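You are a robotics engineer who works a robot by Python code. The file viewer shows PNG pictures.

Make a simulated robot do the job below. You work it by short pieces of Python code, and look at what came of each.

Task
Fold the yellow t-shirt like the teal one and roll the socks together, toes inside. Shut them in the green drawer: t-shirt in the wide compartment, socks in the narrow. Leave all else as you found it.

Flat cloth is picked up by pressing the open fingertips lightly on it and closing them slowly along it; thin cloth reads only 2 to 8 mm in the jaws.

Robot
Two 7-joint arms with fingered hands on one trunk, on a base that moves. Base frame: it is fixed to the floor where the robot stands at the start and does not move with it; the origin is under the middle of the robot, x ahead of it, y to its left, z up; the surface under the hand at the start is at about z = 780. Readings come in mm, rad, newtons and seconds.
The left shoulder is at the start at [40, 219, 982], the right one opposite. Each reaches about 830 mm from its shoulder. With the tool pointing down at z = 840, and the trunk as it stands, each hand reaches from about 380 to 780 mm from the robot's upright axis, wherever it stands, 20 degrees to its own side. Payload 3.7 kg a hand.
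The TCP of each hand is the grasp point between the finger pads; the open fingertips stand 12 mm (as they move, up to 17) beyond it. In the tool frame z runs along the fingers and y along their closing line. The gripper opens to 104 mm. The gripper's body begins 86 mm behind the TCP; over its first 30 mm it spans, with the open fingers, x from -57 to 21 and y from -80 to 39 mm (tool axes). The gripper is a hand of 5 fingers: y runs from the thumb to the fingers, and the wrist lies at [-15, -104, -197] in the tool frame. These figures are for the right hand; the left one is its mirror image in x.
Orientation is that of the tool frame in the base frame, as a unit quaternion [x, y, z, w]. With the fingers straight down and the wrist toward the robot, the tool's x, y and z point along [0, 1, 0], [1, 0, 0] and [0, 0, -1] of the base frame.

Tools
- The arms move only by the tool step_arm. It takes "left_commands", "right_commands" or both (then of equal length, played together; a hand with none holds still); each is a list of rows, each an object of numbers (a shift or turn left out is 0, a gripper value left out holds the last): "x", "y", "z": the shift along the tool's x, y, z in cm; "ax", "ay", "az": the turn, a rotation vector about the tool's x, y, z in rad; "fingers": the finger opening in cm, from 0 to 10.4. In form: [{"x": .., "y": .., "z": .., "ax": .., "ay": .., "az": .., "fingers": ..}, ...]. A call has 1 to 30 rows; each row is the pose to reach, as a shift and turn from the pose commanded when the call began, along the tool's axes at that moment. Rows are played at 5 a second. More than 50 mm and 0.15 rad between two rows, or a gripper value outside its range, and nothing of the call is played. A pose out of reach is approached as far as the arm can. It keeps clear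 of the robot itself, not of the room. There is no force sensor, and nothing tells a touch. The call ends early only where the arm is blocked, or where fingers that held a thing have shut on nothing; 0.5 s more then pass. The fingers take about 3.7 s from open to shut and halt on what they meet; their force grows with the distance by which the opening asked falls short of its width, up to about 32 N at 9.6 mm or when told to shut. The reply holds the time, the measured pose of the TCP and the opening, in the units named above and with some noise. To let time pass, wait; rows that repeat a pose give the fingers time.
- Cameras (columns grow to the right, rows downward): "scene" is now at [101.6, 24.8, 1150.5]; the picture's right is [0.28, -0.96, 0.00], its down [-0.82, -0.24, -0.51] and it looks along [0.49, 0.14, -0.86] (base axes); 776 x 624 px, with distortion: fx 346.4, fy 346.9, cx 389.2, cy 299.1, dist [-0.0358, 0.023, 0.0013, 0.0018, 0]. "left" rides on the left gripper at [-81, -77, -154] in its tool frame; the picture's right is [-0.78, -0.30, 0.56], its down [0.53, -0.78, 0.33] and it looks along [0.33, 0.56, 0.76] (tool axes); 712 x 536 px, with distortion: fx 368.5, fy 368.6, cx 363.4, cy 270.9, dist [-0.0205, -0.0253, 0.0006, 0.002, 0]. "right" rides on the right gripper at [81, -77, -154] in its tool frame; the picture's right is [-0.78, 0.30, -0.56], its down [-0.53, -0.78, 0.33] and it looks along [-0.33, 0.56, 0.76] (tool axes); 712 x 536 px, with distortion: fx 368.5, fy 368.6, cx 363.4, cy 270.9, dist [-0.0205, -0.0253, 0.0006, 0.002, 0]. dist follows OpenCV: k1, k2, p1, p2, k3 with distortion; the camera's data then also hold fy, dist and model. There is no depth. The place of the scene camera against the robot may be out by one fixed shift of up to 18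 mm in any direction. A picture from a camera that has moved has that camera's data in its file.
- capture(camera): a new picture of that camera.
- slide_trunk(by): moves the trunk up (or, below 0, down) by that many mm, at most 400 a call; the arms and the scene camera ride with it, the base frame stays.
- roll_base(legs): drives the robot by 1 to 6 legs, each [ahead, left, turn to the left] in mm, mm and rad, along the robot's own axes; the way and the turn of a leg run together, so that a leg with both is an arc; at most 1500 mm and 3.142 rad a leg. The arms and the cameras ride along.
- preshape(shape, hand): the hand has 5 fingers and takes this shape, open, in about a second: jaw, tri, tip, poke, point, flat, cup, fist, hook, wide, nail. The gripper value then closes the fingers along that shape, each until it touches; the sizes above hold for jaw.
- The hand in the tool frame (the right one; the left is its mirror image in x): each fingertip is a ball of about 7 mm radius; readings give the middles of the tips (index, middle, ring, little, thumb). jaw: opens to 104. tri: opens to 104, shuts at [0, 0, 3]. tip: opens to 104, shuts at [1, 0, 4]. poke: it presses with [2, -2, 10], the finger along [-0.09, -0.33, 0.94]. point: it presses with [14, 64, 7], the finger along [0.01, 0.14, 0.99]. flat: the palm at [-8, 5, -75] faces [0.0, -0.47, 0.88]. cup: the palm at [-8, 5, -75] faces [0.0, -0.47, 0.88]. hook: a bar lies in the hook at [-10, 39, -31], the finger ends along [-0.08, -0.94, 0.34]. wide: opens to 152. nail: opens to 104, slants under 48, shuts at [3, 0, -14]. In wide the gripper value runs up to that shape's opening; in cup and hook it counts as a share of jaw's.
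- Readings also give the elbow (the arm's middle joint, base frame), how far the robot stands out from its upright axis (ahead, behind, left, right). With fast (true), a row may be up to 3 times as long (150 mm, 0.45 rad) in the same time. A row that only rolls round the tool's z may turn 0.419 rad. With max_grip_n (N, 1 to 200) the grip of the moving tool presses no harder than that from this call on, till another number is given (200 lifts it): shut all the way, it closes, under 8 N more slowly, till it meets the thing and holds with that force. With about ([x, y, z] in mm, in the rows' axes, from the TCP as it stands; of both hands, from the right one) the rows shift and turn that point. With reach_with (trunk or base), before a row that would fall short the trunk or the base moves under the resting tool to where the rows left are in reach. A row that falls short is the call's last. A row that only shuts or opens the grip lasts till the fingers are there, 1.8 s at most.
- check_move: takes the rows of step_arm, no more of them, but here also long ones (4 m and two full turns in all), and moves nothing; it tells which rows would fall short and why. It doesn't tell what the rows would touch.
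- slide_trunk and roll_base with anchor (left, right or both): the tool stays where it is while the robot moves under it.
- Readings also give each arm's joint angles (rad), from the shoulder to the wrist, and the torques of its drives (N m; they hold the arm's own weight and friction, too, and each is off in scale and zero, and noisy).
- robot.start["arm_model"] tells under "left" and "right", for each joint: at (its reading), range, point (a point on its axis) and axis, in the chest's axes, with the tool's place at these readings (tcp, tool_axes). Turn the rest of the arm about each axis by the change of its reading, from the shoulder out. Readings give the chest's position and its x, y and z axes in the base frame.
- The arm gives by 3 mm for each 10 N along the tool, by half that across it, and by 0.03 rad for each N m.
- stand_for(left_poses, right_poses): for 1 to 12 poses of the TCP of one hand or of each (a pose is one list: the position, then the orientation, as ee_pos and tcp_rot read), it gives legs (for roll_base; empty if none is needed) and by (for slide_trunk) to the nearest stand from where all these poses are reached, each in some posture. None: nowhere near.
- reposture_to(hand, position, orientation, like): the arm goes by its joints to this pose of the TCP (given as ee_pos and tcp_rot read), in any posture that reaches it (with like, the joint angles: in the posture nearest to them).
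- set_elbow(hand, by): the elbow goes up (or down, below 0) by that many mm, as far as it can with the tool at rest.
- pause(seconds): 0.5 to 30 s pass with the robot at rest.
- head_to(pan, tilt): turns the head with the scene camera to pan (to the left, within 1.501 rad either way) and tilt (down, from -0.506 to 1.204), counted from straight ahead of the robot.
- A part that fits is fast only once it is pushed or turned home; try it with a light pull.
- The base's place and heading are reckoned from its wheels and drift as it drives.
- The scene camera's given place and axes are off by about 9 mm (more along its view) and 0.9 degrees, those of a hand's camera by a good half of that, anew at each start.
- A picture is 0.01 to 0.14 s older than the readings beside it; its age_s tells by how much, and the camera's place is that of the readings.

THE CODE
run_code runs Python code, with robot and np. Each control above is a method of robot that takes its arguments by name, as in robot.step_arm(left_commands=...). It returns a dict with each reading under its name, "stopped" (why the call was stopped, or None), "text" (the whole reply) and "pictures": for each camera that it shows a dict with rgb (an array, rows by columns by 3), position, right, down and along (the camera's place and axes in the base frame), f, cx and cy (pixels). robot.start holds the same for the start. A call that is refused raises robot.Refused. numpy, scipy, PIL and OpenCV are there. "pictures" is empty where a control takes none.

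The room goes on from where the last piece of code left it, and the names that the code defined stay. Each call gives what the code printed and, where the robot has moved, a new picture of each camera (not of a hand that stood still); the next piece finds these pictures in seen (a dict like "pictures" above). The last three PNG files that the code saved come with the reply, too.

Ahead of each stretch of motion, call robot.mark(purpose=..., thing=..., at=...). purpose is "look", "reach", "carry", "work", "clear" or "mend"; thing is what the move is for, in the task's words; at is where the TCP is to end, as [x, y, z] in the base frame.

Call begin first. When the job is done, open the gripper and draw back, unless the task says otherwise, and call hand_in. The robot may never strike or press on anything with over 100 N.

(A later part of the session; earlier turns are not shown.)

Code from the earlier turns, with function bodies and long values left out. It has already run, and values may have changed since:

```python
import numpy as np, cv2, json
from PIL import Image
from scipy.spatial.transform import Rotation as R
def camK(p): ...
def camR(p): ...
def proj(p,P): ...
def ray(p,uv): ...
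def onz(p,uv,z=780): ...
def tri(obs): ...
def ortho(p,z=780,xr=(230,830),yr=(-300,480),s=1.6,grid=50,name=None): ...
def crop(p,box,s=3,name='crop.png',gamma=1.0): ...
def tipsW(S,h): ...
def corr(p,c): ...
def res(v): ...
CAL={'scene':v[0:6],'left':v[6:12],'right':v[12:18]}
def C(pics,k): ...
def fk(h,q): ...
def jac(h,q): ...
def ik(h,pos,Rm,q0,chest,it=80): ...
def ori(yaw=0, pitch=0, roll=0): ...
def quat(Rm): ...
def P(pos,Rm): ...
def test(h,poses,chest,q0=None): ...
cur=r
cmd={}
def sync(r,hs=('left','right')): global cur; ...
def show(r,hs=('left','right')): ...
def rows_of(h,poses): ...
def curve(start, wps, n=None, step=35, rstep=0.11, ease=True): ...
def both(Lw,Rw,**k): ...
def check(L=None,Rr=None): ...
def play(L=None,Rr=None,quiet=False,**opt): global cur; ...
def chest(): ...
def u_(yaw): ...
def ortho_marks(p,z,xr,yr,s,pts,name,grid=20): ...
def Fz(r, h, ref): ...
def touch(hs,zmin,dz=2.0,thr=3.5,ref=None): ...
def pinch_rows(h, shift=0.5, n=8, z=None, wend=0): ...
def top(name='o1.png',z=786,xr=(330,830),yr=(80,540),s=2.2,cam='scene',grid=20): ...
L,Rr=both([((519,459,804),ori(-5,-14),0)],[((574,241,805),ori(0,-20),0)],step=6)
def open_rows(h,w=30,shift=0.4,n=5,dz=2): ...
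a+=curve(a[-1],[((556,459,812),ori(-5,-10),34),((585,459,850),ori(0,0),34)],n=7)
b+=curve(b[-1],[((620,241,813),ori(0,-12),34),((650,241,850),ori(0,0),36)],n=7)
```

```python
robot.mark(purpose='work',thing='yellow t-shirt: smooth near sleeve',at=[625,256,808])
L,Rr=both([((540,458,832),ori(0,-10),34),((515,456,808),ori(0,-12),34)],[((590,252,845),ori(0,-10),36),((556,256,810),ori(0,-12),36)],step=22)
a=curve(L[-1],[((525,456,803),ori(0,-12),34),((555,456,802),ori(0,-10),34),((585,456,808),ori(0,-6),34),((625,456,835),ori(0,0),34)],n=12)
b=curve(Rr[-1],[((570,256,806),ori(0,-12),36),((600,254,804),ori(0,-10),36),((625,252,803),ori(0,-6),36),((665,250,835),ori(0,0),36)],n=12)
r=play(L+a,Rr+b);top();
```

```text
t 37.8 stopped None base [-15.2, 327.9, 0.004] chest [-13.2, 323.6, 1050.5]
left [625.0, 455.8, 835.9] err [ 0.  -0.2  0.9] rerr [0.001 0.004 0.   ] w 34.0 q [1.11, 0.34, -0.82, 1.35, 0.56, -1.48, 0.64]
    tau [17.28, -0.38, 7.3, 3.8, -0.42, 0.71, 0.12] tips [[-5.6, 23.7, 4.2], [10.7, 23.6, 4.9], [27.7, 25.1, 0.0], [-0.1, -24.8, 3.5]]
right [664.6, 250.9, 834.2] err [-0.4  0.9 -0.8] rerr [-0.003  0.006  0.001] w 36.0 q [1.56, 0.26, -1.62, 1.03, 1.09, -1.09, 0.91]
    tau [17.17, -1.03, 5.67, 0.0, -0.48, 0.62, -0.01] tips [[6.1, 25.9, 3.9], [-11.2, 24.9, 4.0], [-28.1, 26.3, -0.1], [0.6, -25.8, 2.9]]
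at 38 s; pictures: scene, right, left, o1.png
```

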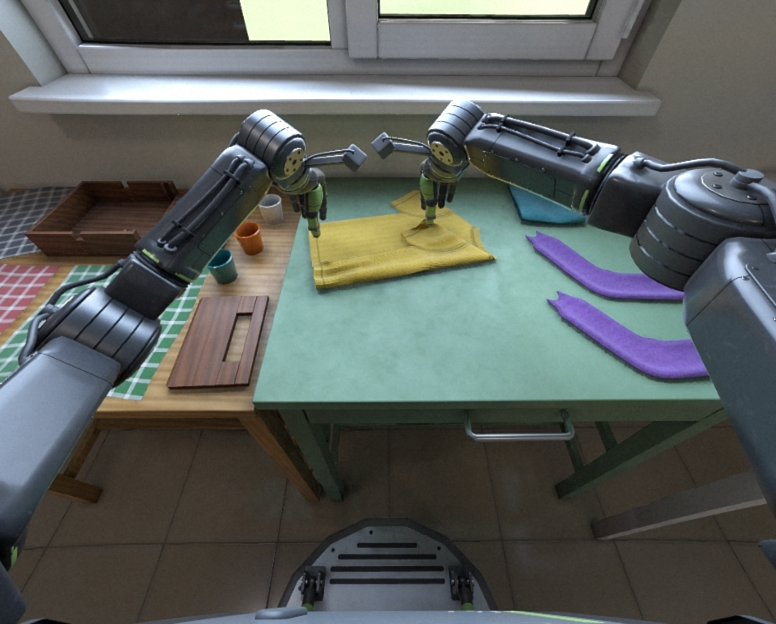

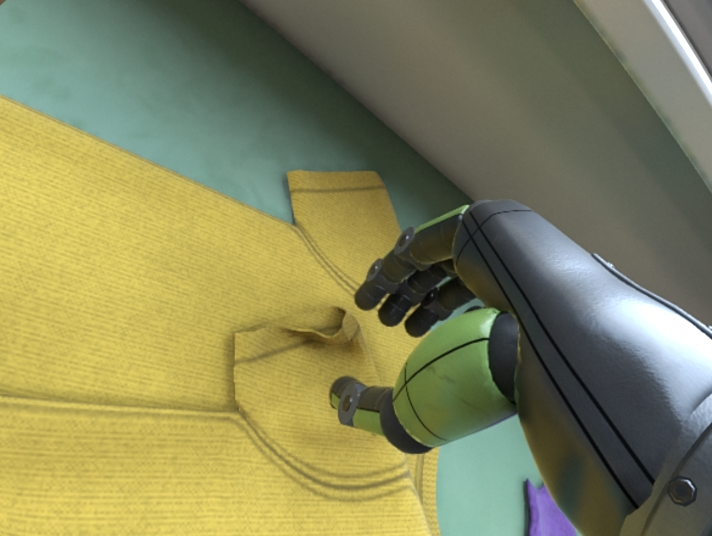

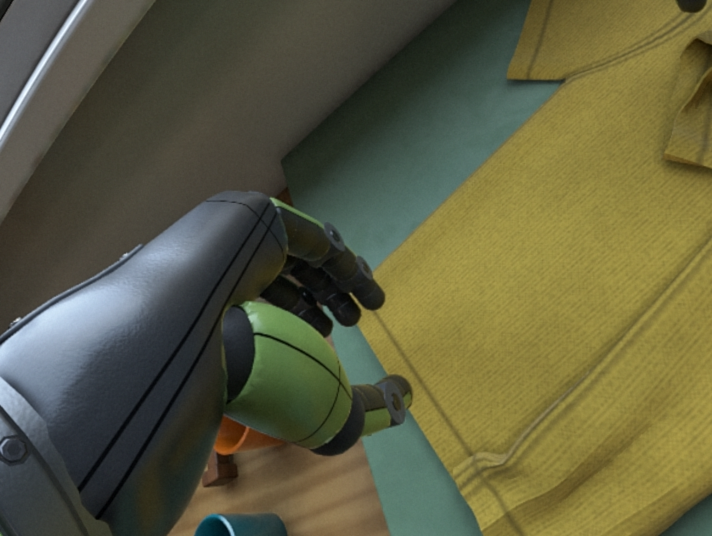

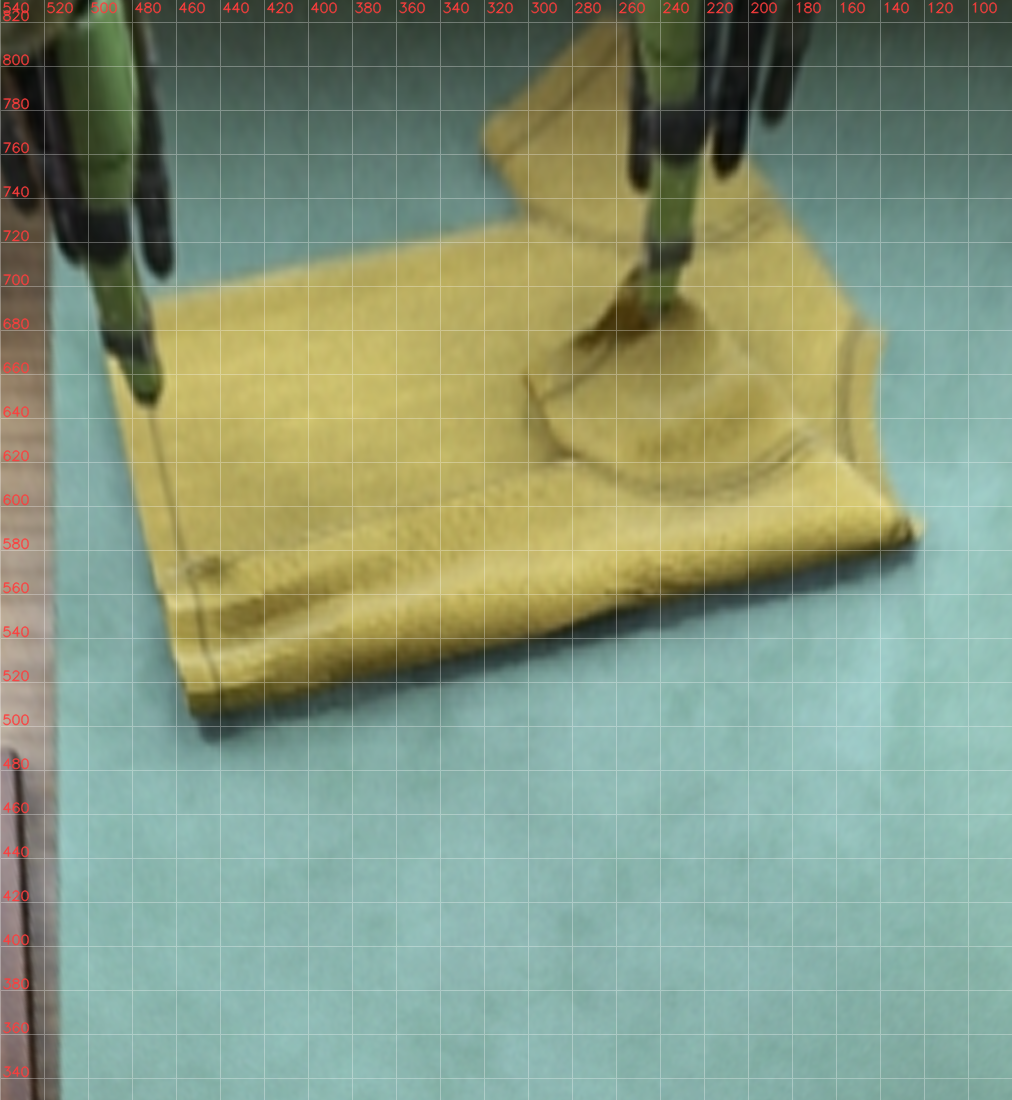

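```python
robot.mark(purpose='mend',thing='yellow t-shirt: slide back square',at=[582,232,794])
pl=np.array([615,445,792.]);pr=np.array([660,243,794.5])
L,Rr=both([(pl+[0,0,12],ori(0),34),(pl,ori(0),34)],[(pr+[0,0,14],ori(0),36),(pr,ori(0),36)],step=9)
a=[];b=[];n=10
for i in range(1,n+1):
    u=i/n;u=3*u*u-2*u**3
    Q=R.from_euler('z',-12.5*u,degrees=True).as_matrix();c=pl+np.array([-35,-6,0])*u
    a.append((c,Q@ori(0),34));b.append((c+Q@(pr-pl),Q@ori(0),36))
t=check(L+a,Rr+b)
if t.startswith('every'): r=play(L+a,Rr+b);top()
```

```text
every row is in reach
left fingertips at the last pose, as now bent (base frame): [[602.0, 428.0, 789.0], [605.0, 444.0, 789.0], [610.0, 461.0, 793.0], [615.0, 474.0, 805.0], [555.0, 444.0, 790.0]]
right fingertips at the last pose, as now bent (base frame): [[605.0, 233.0, 790.0], [601.0, 216.0, 790.0], [599.0, 199.0, 794.0], [596.0, 184.0, 806.0], [554.0, 238.0, 791.0]]
t 41.7 stopped None base [-15.2, 327.9, 0.004] chest [-14.0, 323.5, 1051.1]
left [579.7, 439.0, 793.5] err [-0.3  0.   1.5] rerr [0.002 0.001 0.006] w 34.4 q [0.98, 0.43, -0.85, 1.55, 0.64, -1.39, 0.55]
    tau [15.29, 1.36, 7.42, 3.74, -0.42, 0.76, 0.16] tips [[-5.6, 23.7, 4.2], [10.7, 23.6, 4.9], [27.7, 25.1, 0.0], [-0.1, -24.8, 3.5]]
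right [579.3, 232.1, 795.1] err [-0.9  0.1  0.6] rerr [0.001 0.006 0.003] w 35.6 q [1.53, 0.43, -1.7, 1.51, 0.9, -1.3, 1.44]
    tau [13.83, -1.17, 5.48, -0.01, -0.31, 0.09, -0.04] tips [[6.1, 25.9, 3.9], [-11.0, 24.5, 3.3], [-28.1, 26.3, -0.1], [1.1, -25.9, 2.7]]
at 42 s; pictures: scene, right, left, o1.png
```

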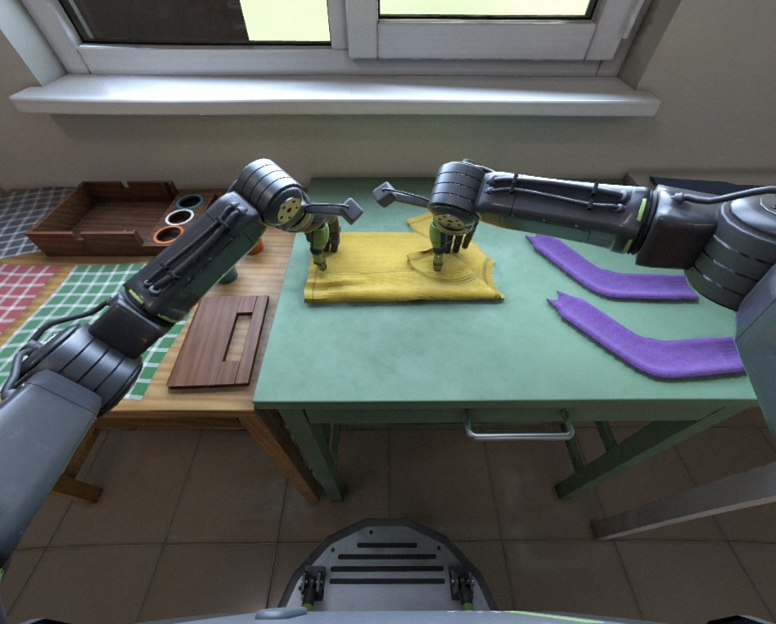

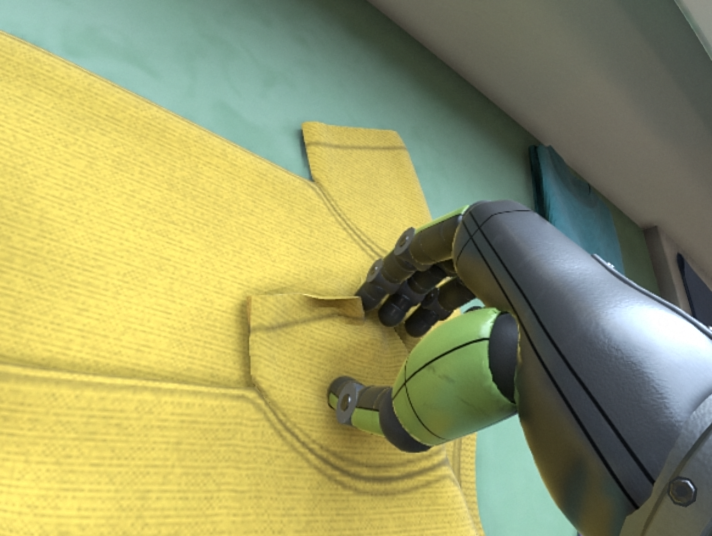

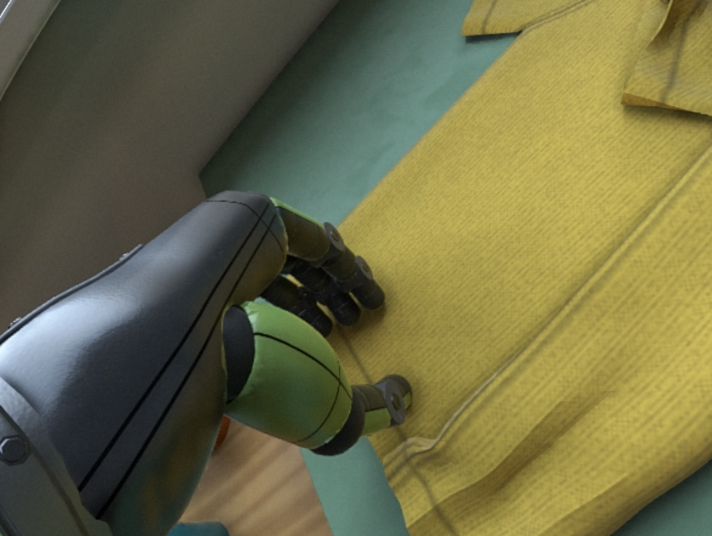

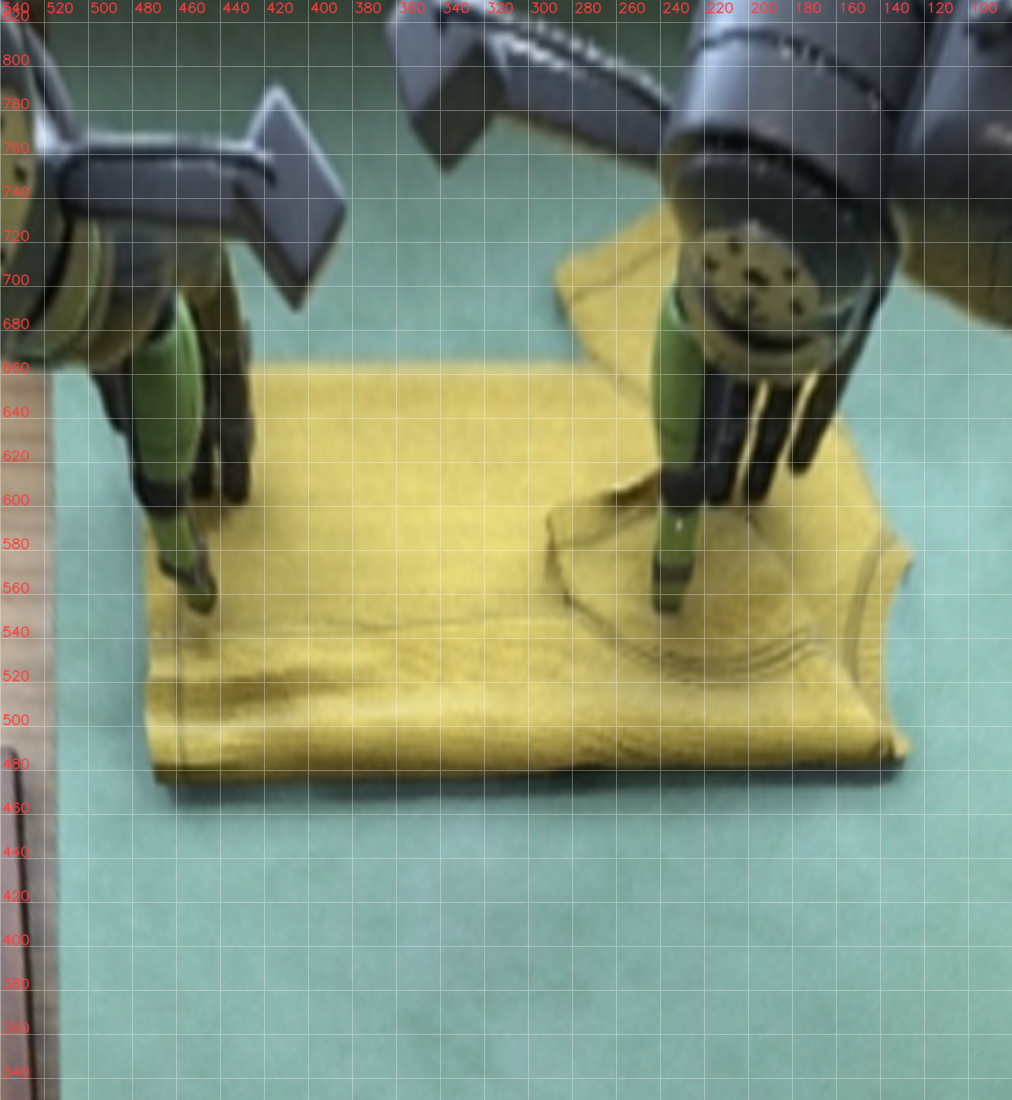

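```python
a=ortho_marks(C(seen,'right'),785,(620,800),(160,340),4,[],'o2.png')
gL=np.array([662,457,0])-22*u_(10); gR=np.array([727,256,0])-24*u_(25)
print(gL,gR)
robot.mark(purpose='reach',thing='yellow t-shirt, far edge and sleeve',at=[gL[0],gL[1],792])
L,Rr=both([((583,440,812),ori(-8),32),((620,448,820),ori(3),30),((gL[0],gL[1],806),ori(10),30)],[((583,232,815),ori(-8),36),((660,240,826),ori(12),36),((gR[0],gR[1],806),ori(25),34)],step=20)
t=check(L,Rr)
if t.startswith('every'): r=play(L,Rr)
a=ortho_marks(C(seen,'left'),784,(560,720),(380,540),3.5,tipsW(cur,'left'),None)
b=ortho_marks(C(seen,'right'),785,(630,790),(170,330),3.5,tipsW(cur,'right'),None)
Image.fromarray(np.hstack([a,b])).save('o1.png')
```

```text
[640.334 453.18    0.   ] [705.249 245.857   0.   ]
every row is in reach
left fingertips at the last pose, as now bent (base frame): [[664.0, 451.0, 803.0], [661.0, 468.0, 803.0], [659.0, 485.0, 807.0], [659.0, 499.0, 819.0], [615.0, 449.0, 804.0]]
right fingertips at the last pose, as now bent (base frame): [[724.0, 262.0, 801.0], [731.0, 246.0, 801.0], [740.0, 232.0, 805.0], [747.0, 219.0, 817.0], [680.0, 236.0, 802.0]]
t 44.6 stopped None base [-15.2, 327.9, 0.004] chest [-12.9, 323.5, 1049.4]
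left [640.0, 452.3, 806.9] err [-0.3 -0.9  0.9] rerr [ 0.006  0.    -0.   ] w 32.0 q [1.1, 0.27, -0.86, 1.25, 0.44, -1.46, 0.81]
    tau [17.15, 0.35, 6.75, 4.59, -0.46, 0.54, 0.14] tips [[-5.7, 22.9, 3.8], [11.6, 21.7, 3.6], [27.6, 21.6, 0.0], [0.7, -22.6, 2.2]]
right [704.8, 246.0, 804.9] err [-0.4  0.1 -1.1] rerr [0.002 0.003 0.006] w 34.4 q [1.47, 0.13, -1.47, 0.56, 1.46, -0.88, -0.02]
    tau [18.97, -0.71, 3.67, 1.08, 0.06, 0.83, 0.0] tips [[5.9, 24.0, 4.2], [-11.0, 24.5, 3.3], [-27.9, 24.0, -0.1], [0.4, -24.9, 3.0]]
at 45 s; pictures: scene, right, left, o2.png, o1.png
```

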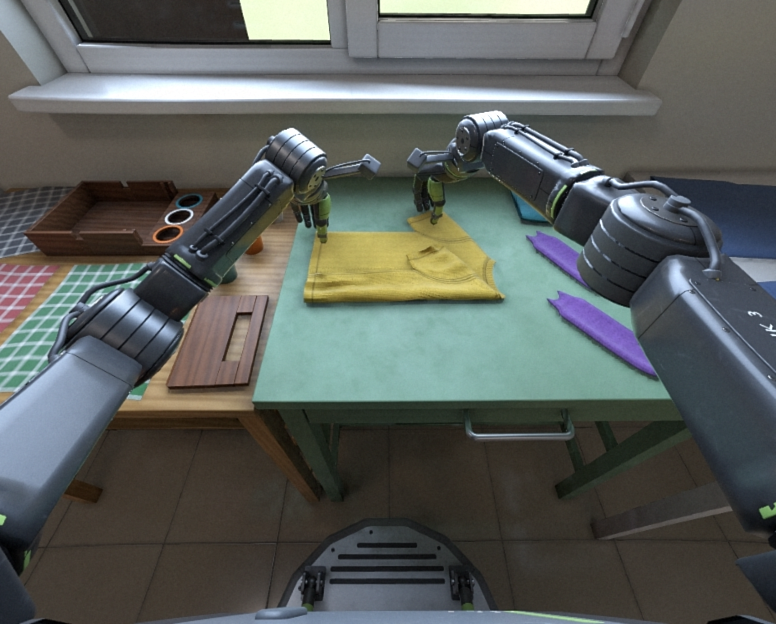

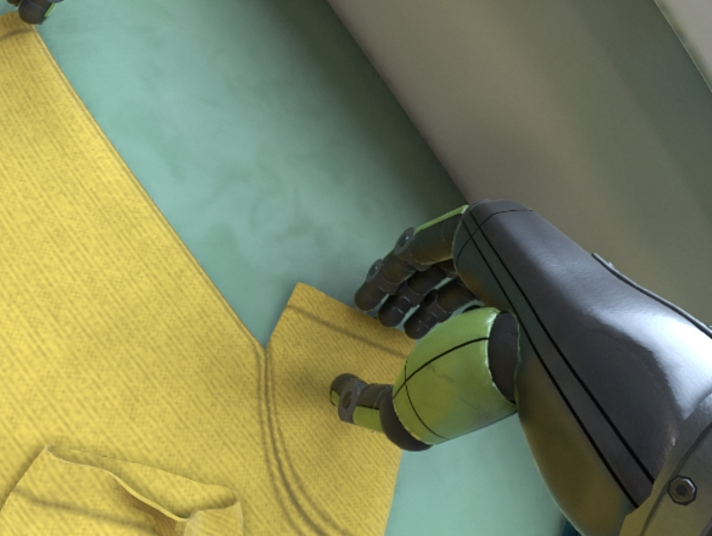

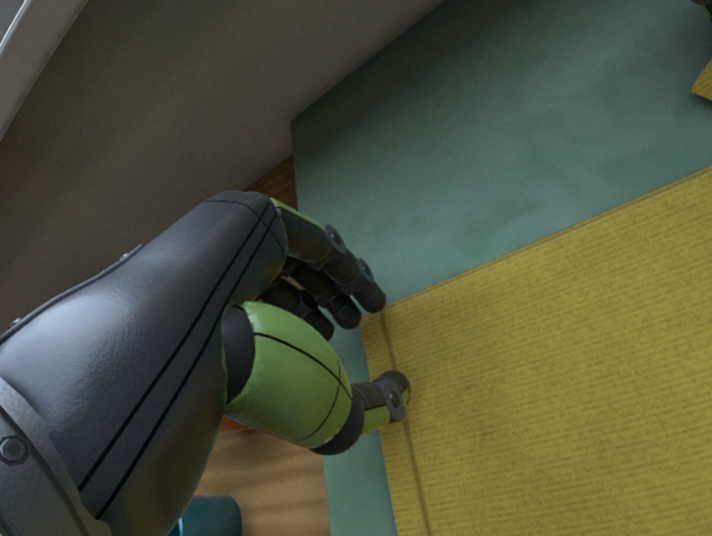

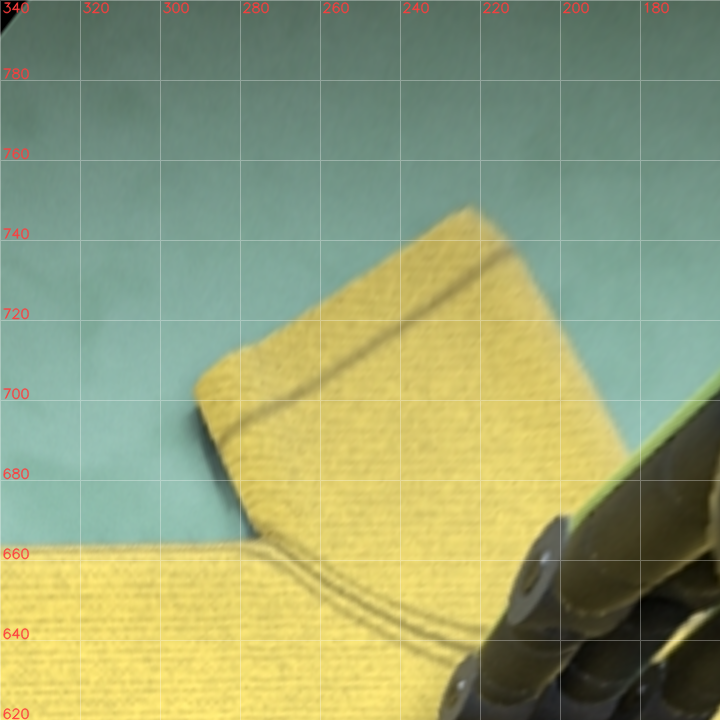

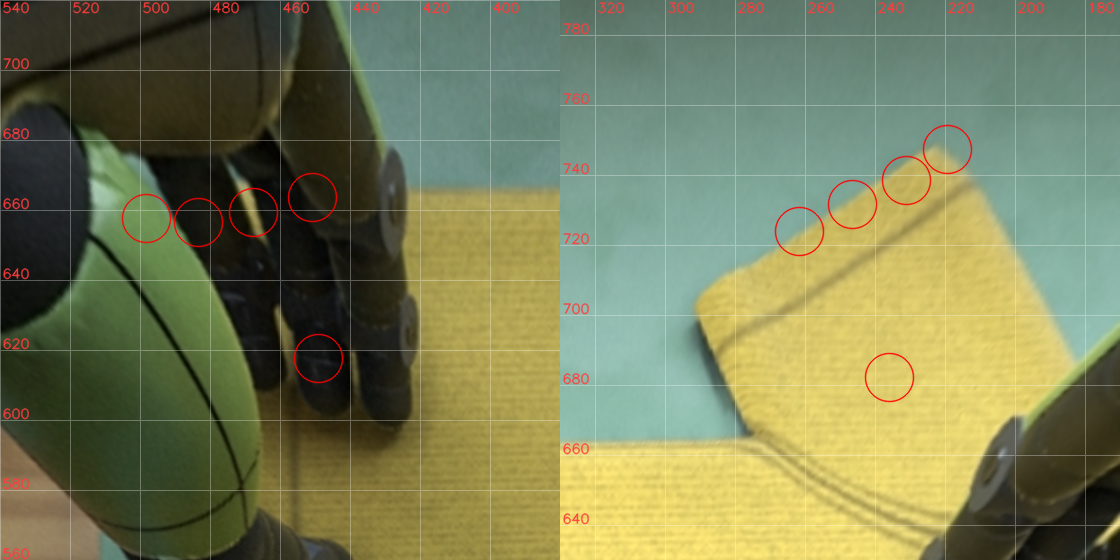

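```python
ref=cur
gL=gL+[0,-4,0];gR=gR-1.5*u_(25)
L,Rr=both([((gL[0],gL[1],789),ori(10),30)],[((gR[0],gR[1],791.5),ori(25),34)],step=5)
r=play(L,Rr);print(Fz(r,'left',ref),Fz(r,'right',ref))
```

```text
t 46.2 stopped None base [-15.2, 327.9, 0.004] chest [-14.0, 323.7, 1049.6]
left [639.7, 448.7, 791.2] err [-0.6 -0.5  2.2] rerr [ 0.004 -0.001 -0.   ] w 28.8 q [1.08, 0.26, -0.86, 1.23, 0.42, -1.43, 0.82]
    tau [15.69, -0.93, 6.05, 3.98, -0.33, 0.39, 0.12] tips [[-5.7, 18.0, 3.0], [10.2, 20.0, 3.1], [27.4, 16.9, -0.1], [-1.3, -14.8, 1.2]]
right [704.0, 246.1, 793.9] err [0.1 0.9 2.4] rerr [ 0.004 -0.     0.006] w 34.4 q [1.45, 0.13, -1.47, 0.56, 1.44, -0.86, -0.02]
    tau [15.47, -1.02, 2.47, 0.52, -0.04, 0.18, -0.01] tips [[5.9, 24.0, 4.2], [-10.4, 24.1, 2.6], [-27.9, 24.0, -0.1], [0.4, -24.9, 3.0]]
[-1.2  1.9  3.1] [-0.4 -0.3  5.4]
at 46 s; pictures: scene, right, left
```

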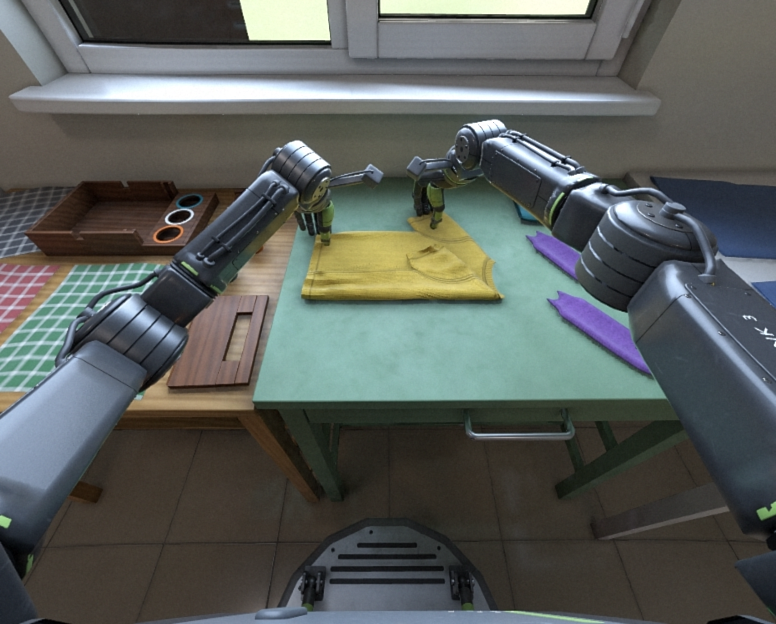

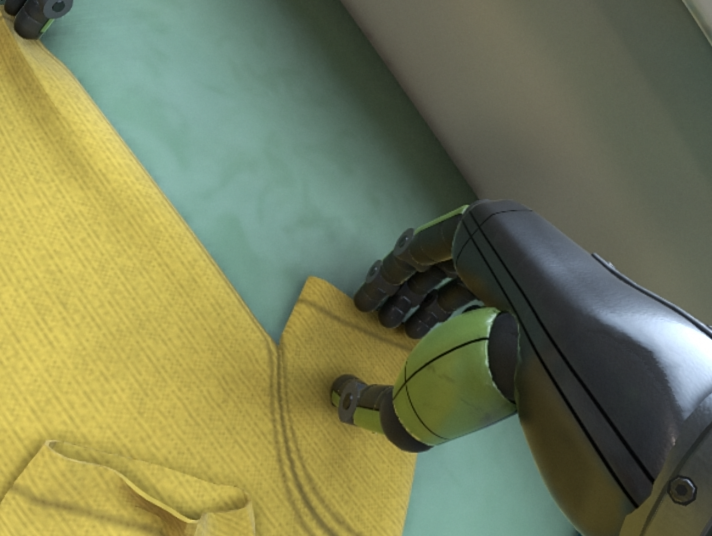

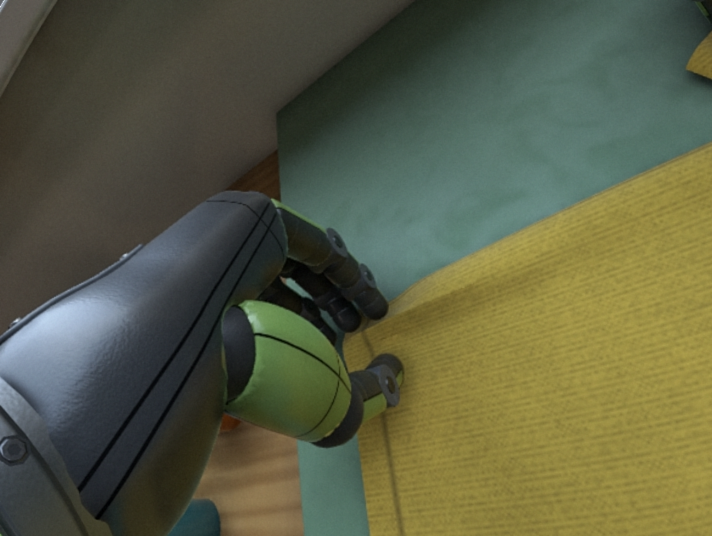

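```python
robot.mark(purpose='work',thing='yellow t-shirt: fold far side in',at=[545,240,815])
r=play(pinch_rows('left',-0.55,z=788.5),pinch_rows('right',-0.7,z=791))
L,Rr=both([((624,449,808),ori(8,3),0),((614,451,820),ori(3,10),0)],[((672,238,828),ori(20,4),0),((645,238,855),ori(12,10),0),((615,238,866),ori(5,16),0)],step=15)
r=play(L,Rr)
```

```text
t 49.1 stopped None base [-15.3, 327.9, 0.004] chest [-14.5, 323.3, 1049.2]
left [626.3, 446.4, 792.1] err [-0.5 -0.4  3.6] rerr [ 0.006 -0.002 -0.   ] w 1.6 q [1.05, 0.28, -0.86, 1.3, 0.41, -1.47, 0.84]
    tau [14.12, 0.15, 4.93, 2.9, -0.2, 0.01, 0.09] tips [[-6.5, 8.8, 4.0], [10.2, 7.9, 4.2], [26.5, 1.9, -0.6], [0.3, 2.1, -0.7]]
right [684.7, 237.1, 794.1] err [-0.8  0.5  3.1] rerr [ 0.008 -0.003  0.003] w 3.6 q [1.44, 0.26, -1.5, 0.79, 1.38, -0.86, 0.13]
    tau [13.95, -1.23, 2.84, 0.35, -0.04, 0.01, -0.13] tips [[6.4, 11.1, 4.2], [-10.1, 7.5, 3.4], [-27.3, 3.7, 0.2], [1.2, 1.0, -0.9]]
t 51.8 stopped None base [-15.2, 327.9, 0.004] chest [-13.6, 323.3, 1050.2]
left [613.2, 450.5, 820.7] err [-0.8 -0.5  0.7] rerr [0.001 0.002 0.003] w 0.8 q [1.0, 0.41, -0.88, 1.56, 0.38, -1.4, 0.84]
    tau [16.21, 1.07, 7.93, 3.82, -0.67, 0.56, 0.1] tips [[-6.5, 6.5, 3.8], [9.6, 6.6, 4.4], [26.5, 1.9, -0.6], [2.6, 2.0, -0.8]]
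right [613.7, 238.1, 865.4] err [-1.3  0.1 -0.6] rerr [-0.003  0.008 -0.   ] w 2.0 q [1.57, 0.54, -1.64, 1.63, 0.7, -1.09, 1.26]
    tau [15.73, -1.16, 7.27, -0.12, -0.72, 0.36, -0.07] tips [[6.4, 11.1, 4.2], [-11.3, 6.8, 3.0], [-28.5, 3.6, 0.4], [1.2, 1.0, -0.9]]
at 52 s; pictures: scene, right, left
```

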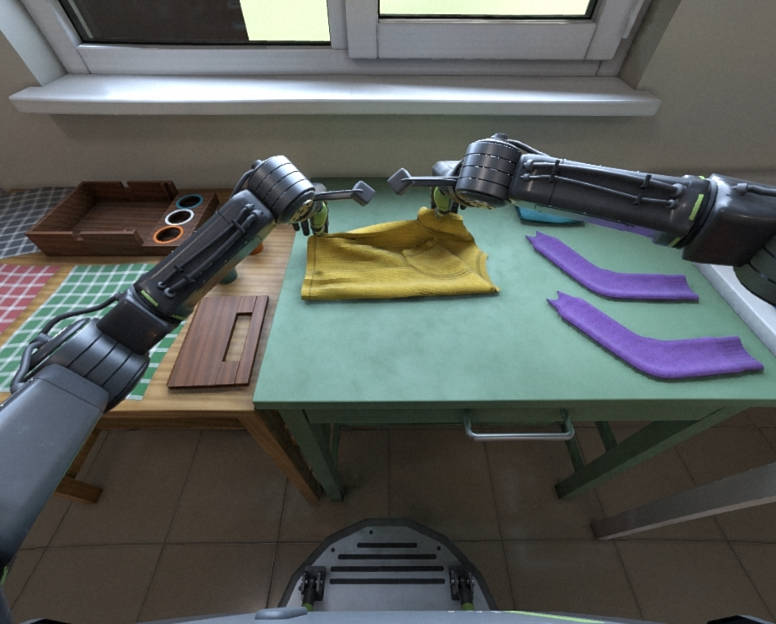

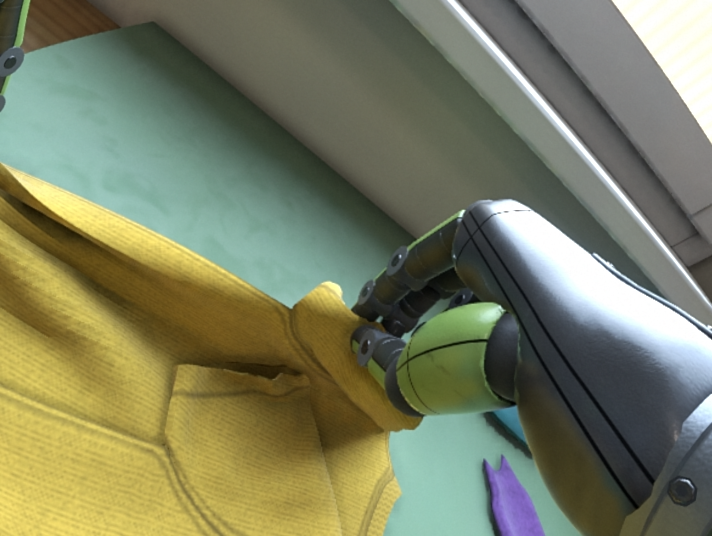

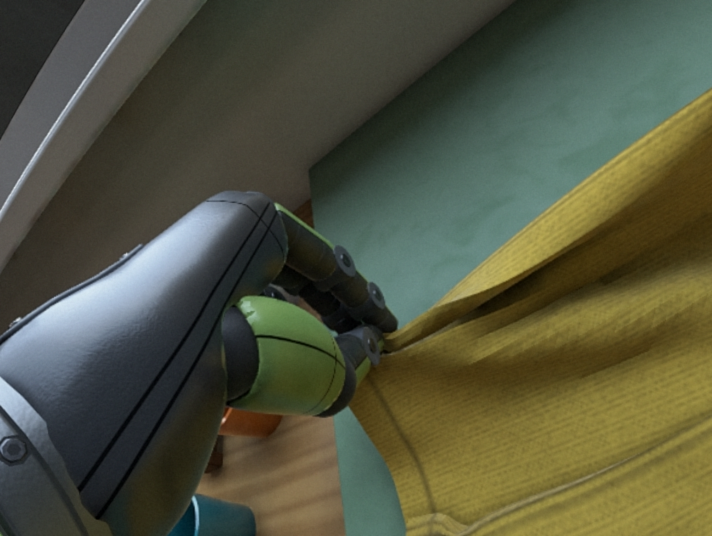

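```python
L,Rr=both([((600,453,821),ori(0,18),0),((586,454,815),ori(0,28),0)],[((585,238,860),ori(0,22),0),((558,238,840),ori(-5,30),0)],step=14)
t=check(L,Rr)
if t.startswith('every'): r=play(L,Rr);top(xr=(400,720))
```

```text
every row is in reach
left fingertips at the last pose, as now bent (base frame): [[593.0, 448.0, 816.0], [593.0, 464.0, 816.0], [587.0, 481.0, 817.0], [583.0, 497.0, 828.0], [587.0, 456.0, 818.0]]
right fingertips at the last pose, as now bent (base frame): [[569.0, 243.0, 842.0], [564.0, 226.0, 841.0], [557.0, 210.0, 841.0], [552.0, 196.0, 853.0], [558.0, 239.0, 841.0]]
t 56.9 stopped None base [-15.2, 327.9, 0.004] chest [-14.3, 323.5, 1051.4]
left [585.6, 453.2, 815.4] err [-0.4 -0.8  0.4] rerr [ 0.002  0.005 -0.001] w 0.8 q [0.78, 0.54, -0.91, 1.85, 0.03, -1.22, 1.0]
    tau [13.71, 1.82, 8.16, 4.19, -0.7, 0.36, 0.14] tips [[-5.9, -2.1, 1.2], [9.6, 7.0, 2.8], [26.5, 1.9, -0.6], [2.8, 4.4, -2.4]]
right [557.4, 238.9, 839.5] err [-0.6  0.9 -0.5] rerr [0.001 0.004 0.001] w 2.0 q [1.43, 0.55, -1.72, 1.94, 0.2, -1.45, 1.69]
    tau [13.26, -0.92, 6.72, 0.43, -1.05, -0.1, -0.01] tips [[6.4, 11.1, 4.2], [-11.3, 6.8, 3.0], [-28.5, 3.6, 0.4], [1.2, 1.0, -0.9]]
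at 57 s; pictures: scene, right, left, o1.png
```

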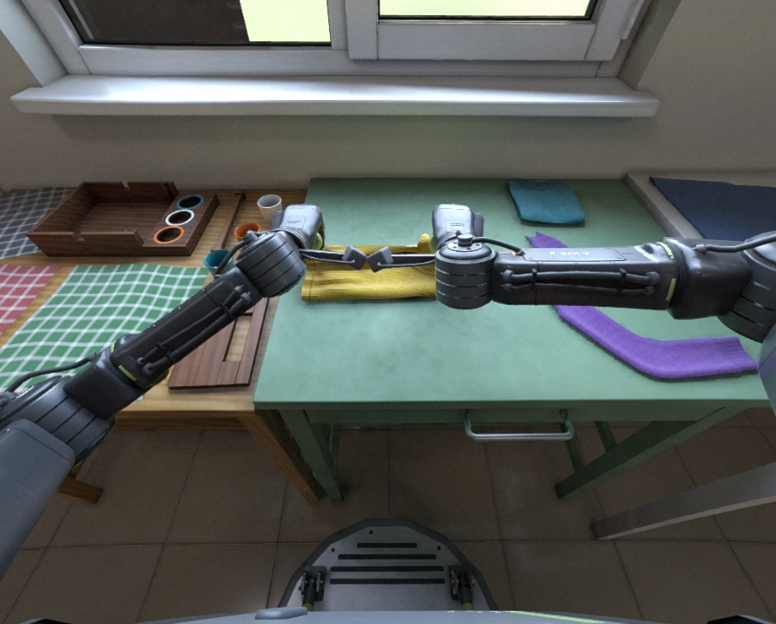

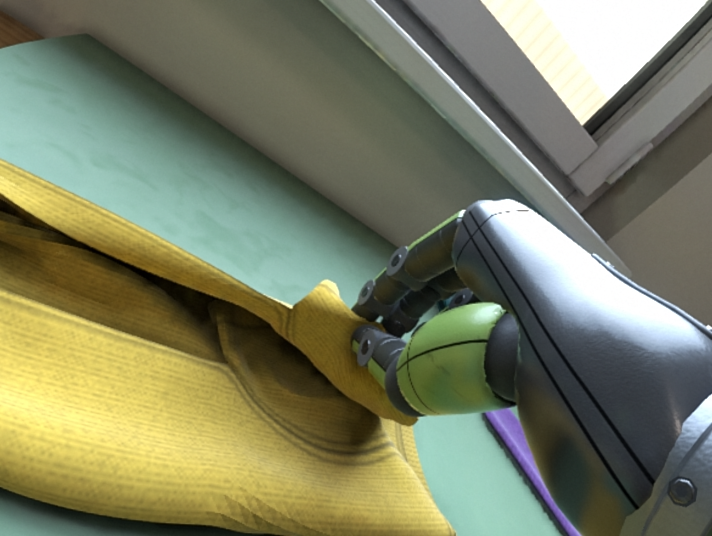

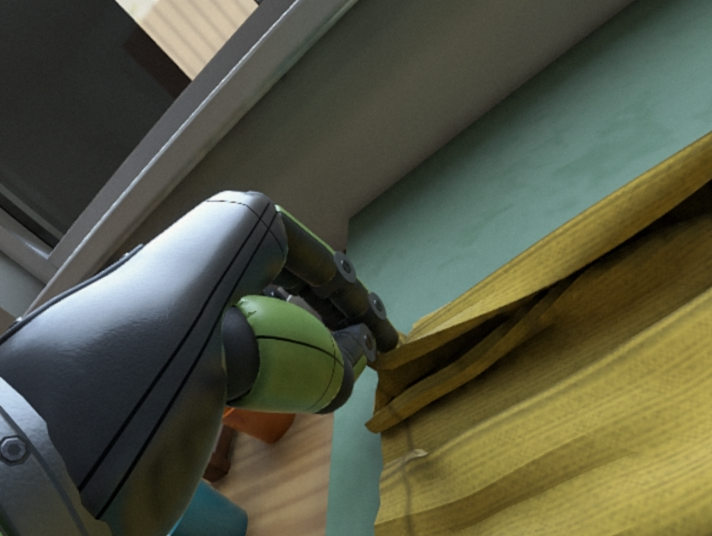

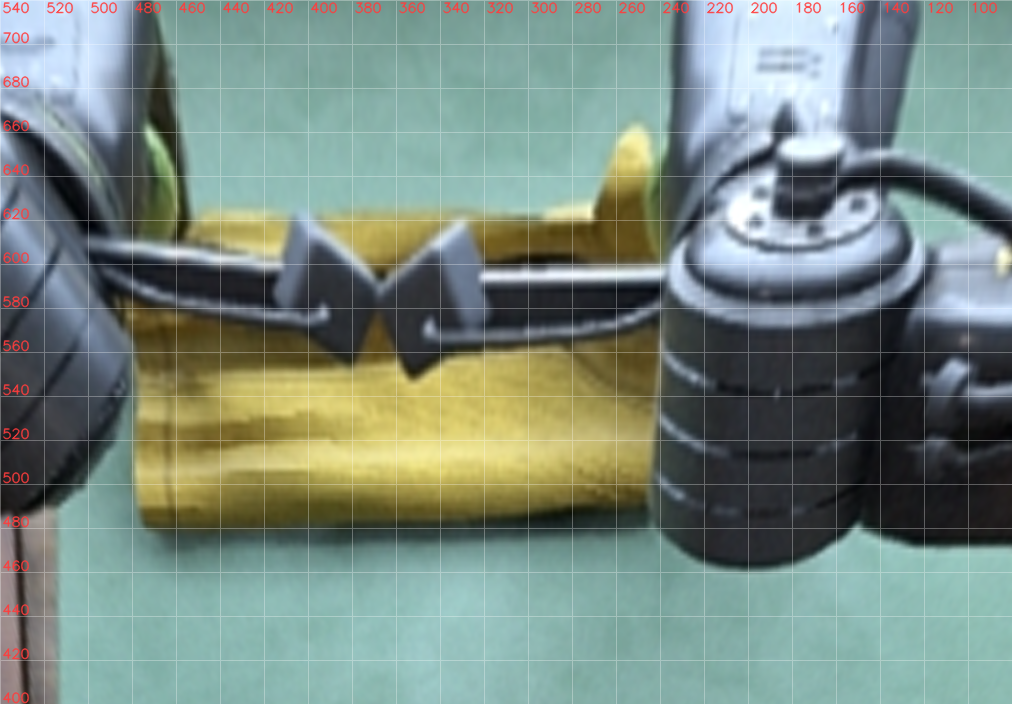

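```python
crop(seen['left'],(320,220,660,536),3,'c1.png',0.6)
crop(seen['right'],(0,130,480,536),2.5,'c2.png',0.7)
```

```text
at 57 s; pictures: c1.png, c2.png
```

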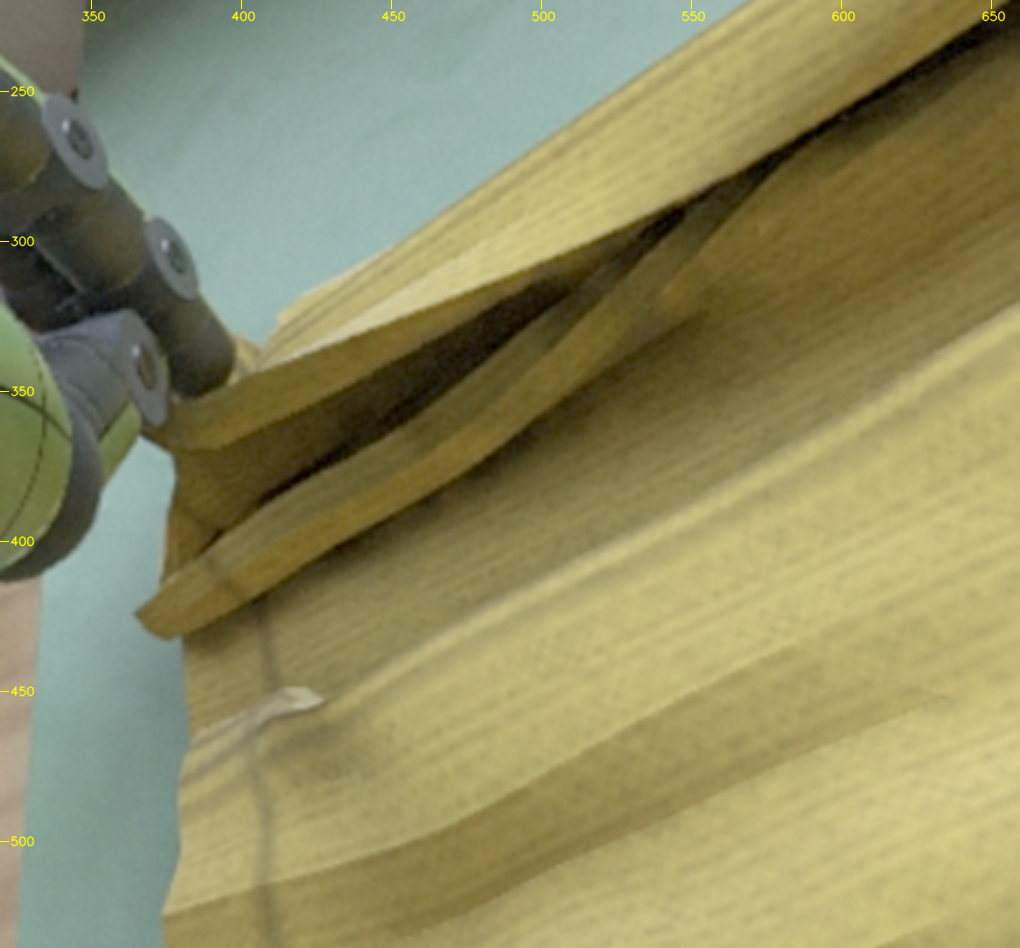

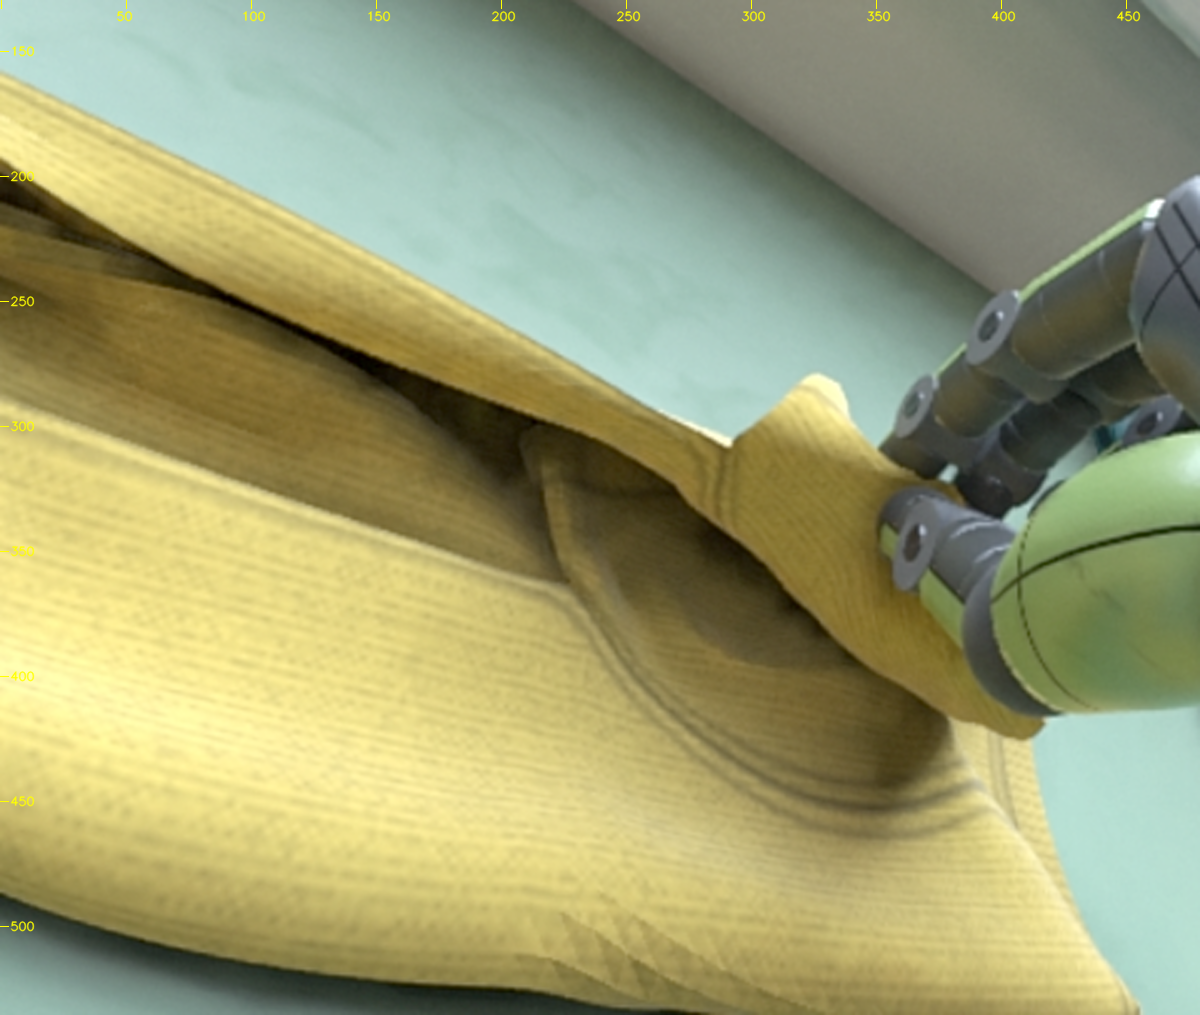

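```python
robot.mark(purpose='mend',thing='yellow t-shirt: draw out pleat',at=[612,454,838])
L=curve(cmd['left'],[((596,455,830),ori(-6,32),0),((612,455,838),ori(-8,42),0)],step=10)
t=check(L)
if t.startswith('every'): r=play(L);top(xr=(400,720))
```

```text
every row is in reach
left fingertips at the last pose, as now bent (base frame): [[611.0, 450.0, 838.0], [620.0, 464.0, 841.0], [617.0, 481.0, 840.0], [612.0, 498.0, 851.0], [614.0, 457.0, 844.0]]
t 58.5 stopped None base [-15.2, 327.9, 0.004] chest [-14.3, 323.6, 1051.4]
left [612.0, 454.2, 839.4] err [-0.  -0.8  1.4] rerr [0.002 0.002 0.001] w 1.2 q [0.71, 0.6, -0.86, 1.82, -0.13, -0.86, 1.03]
    tau [12.53, 3.43, 8.75, 4.45, -0.69, 0.61, 0.24] tips [[-6.6, -0.1, 3.4], [12.1, 8.0, 3.9], [26.9, 2.4, 0.0], [2.7, 0.6, -1.8]]
at 58 s; pictures: scene, left, o1.png
```

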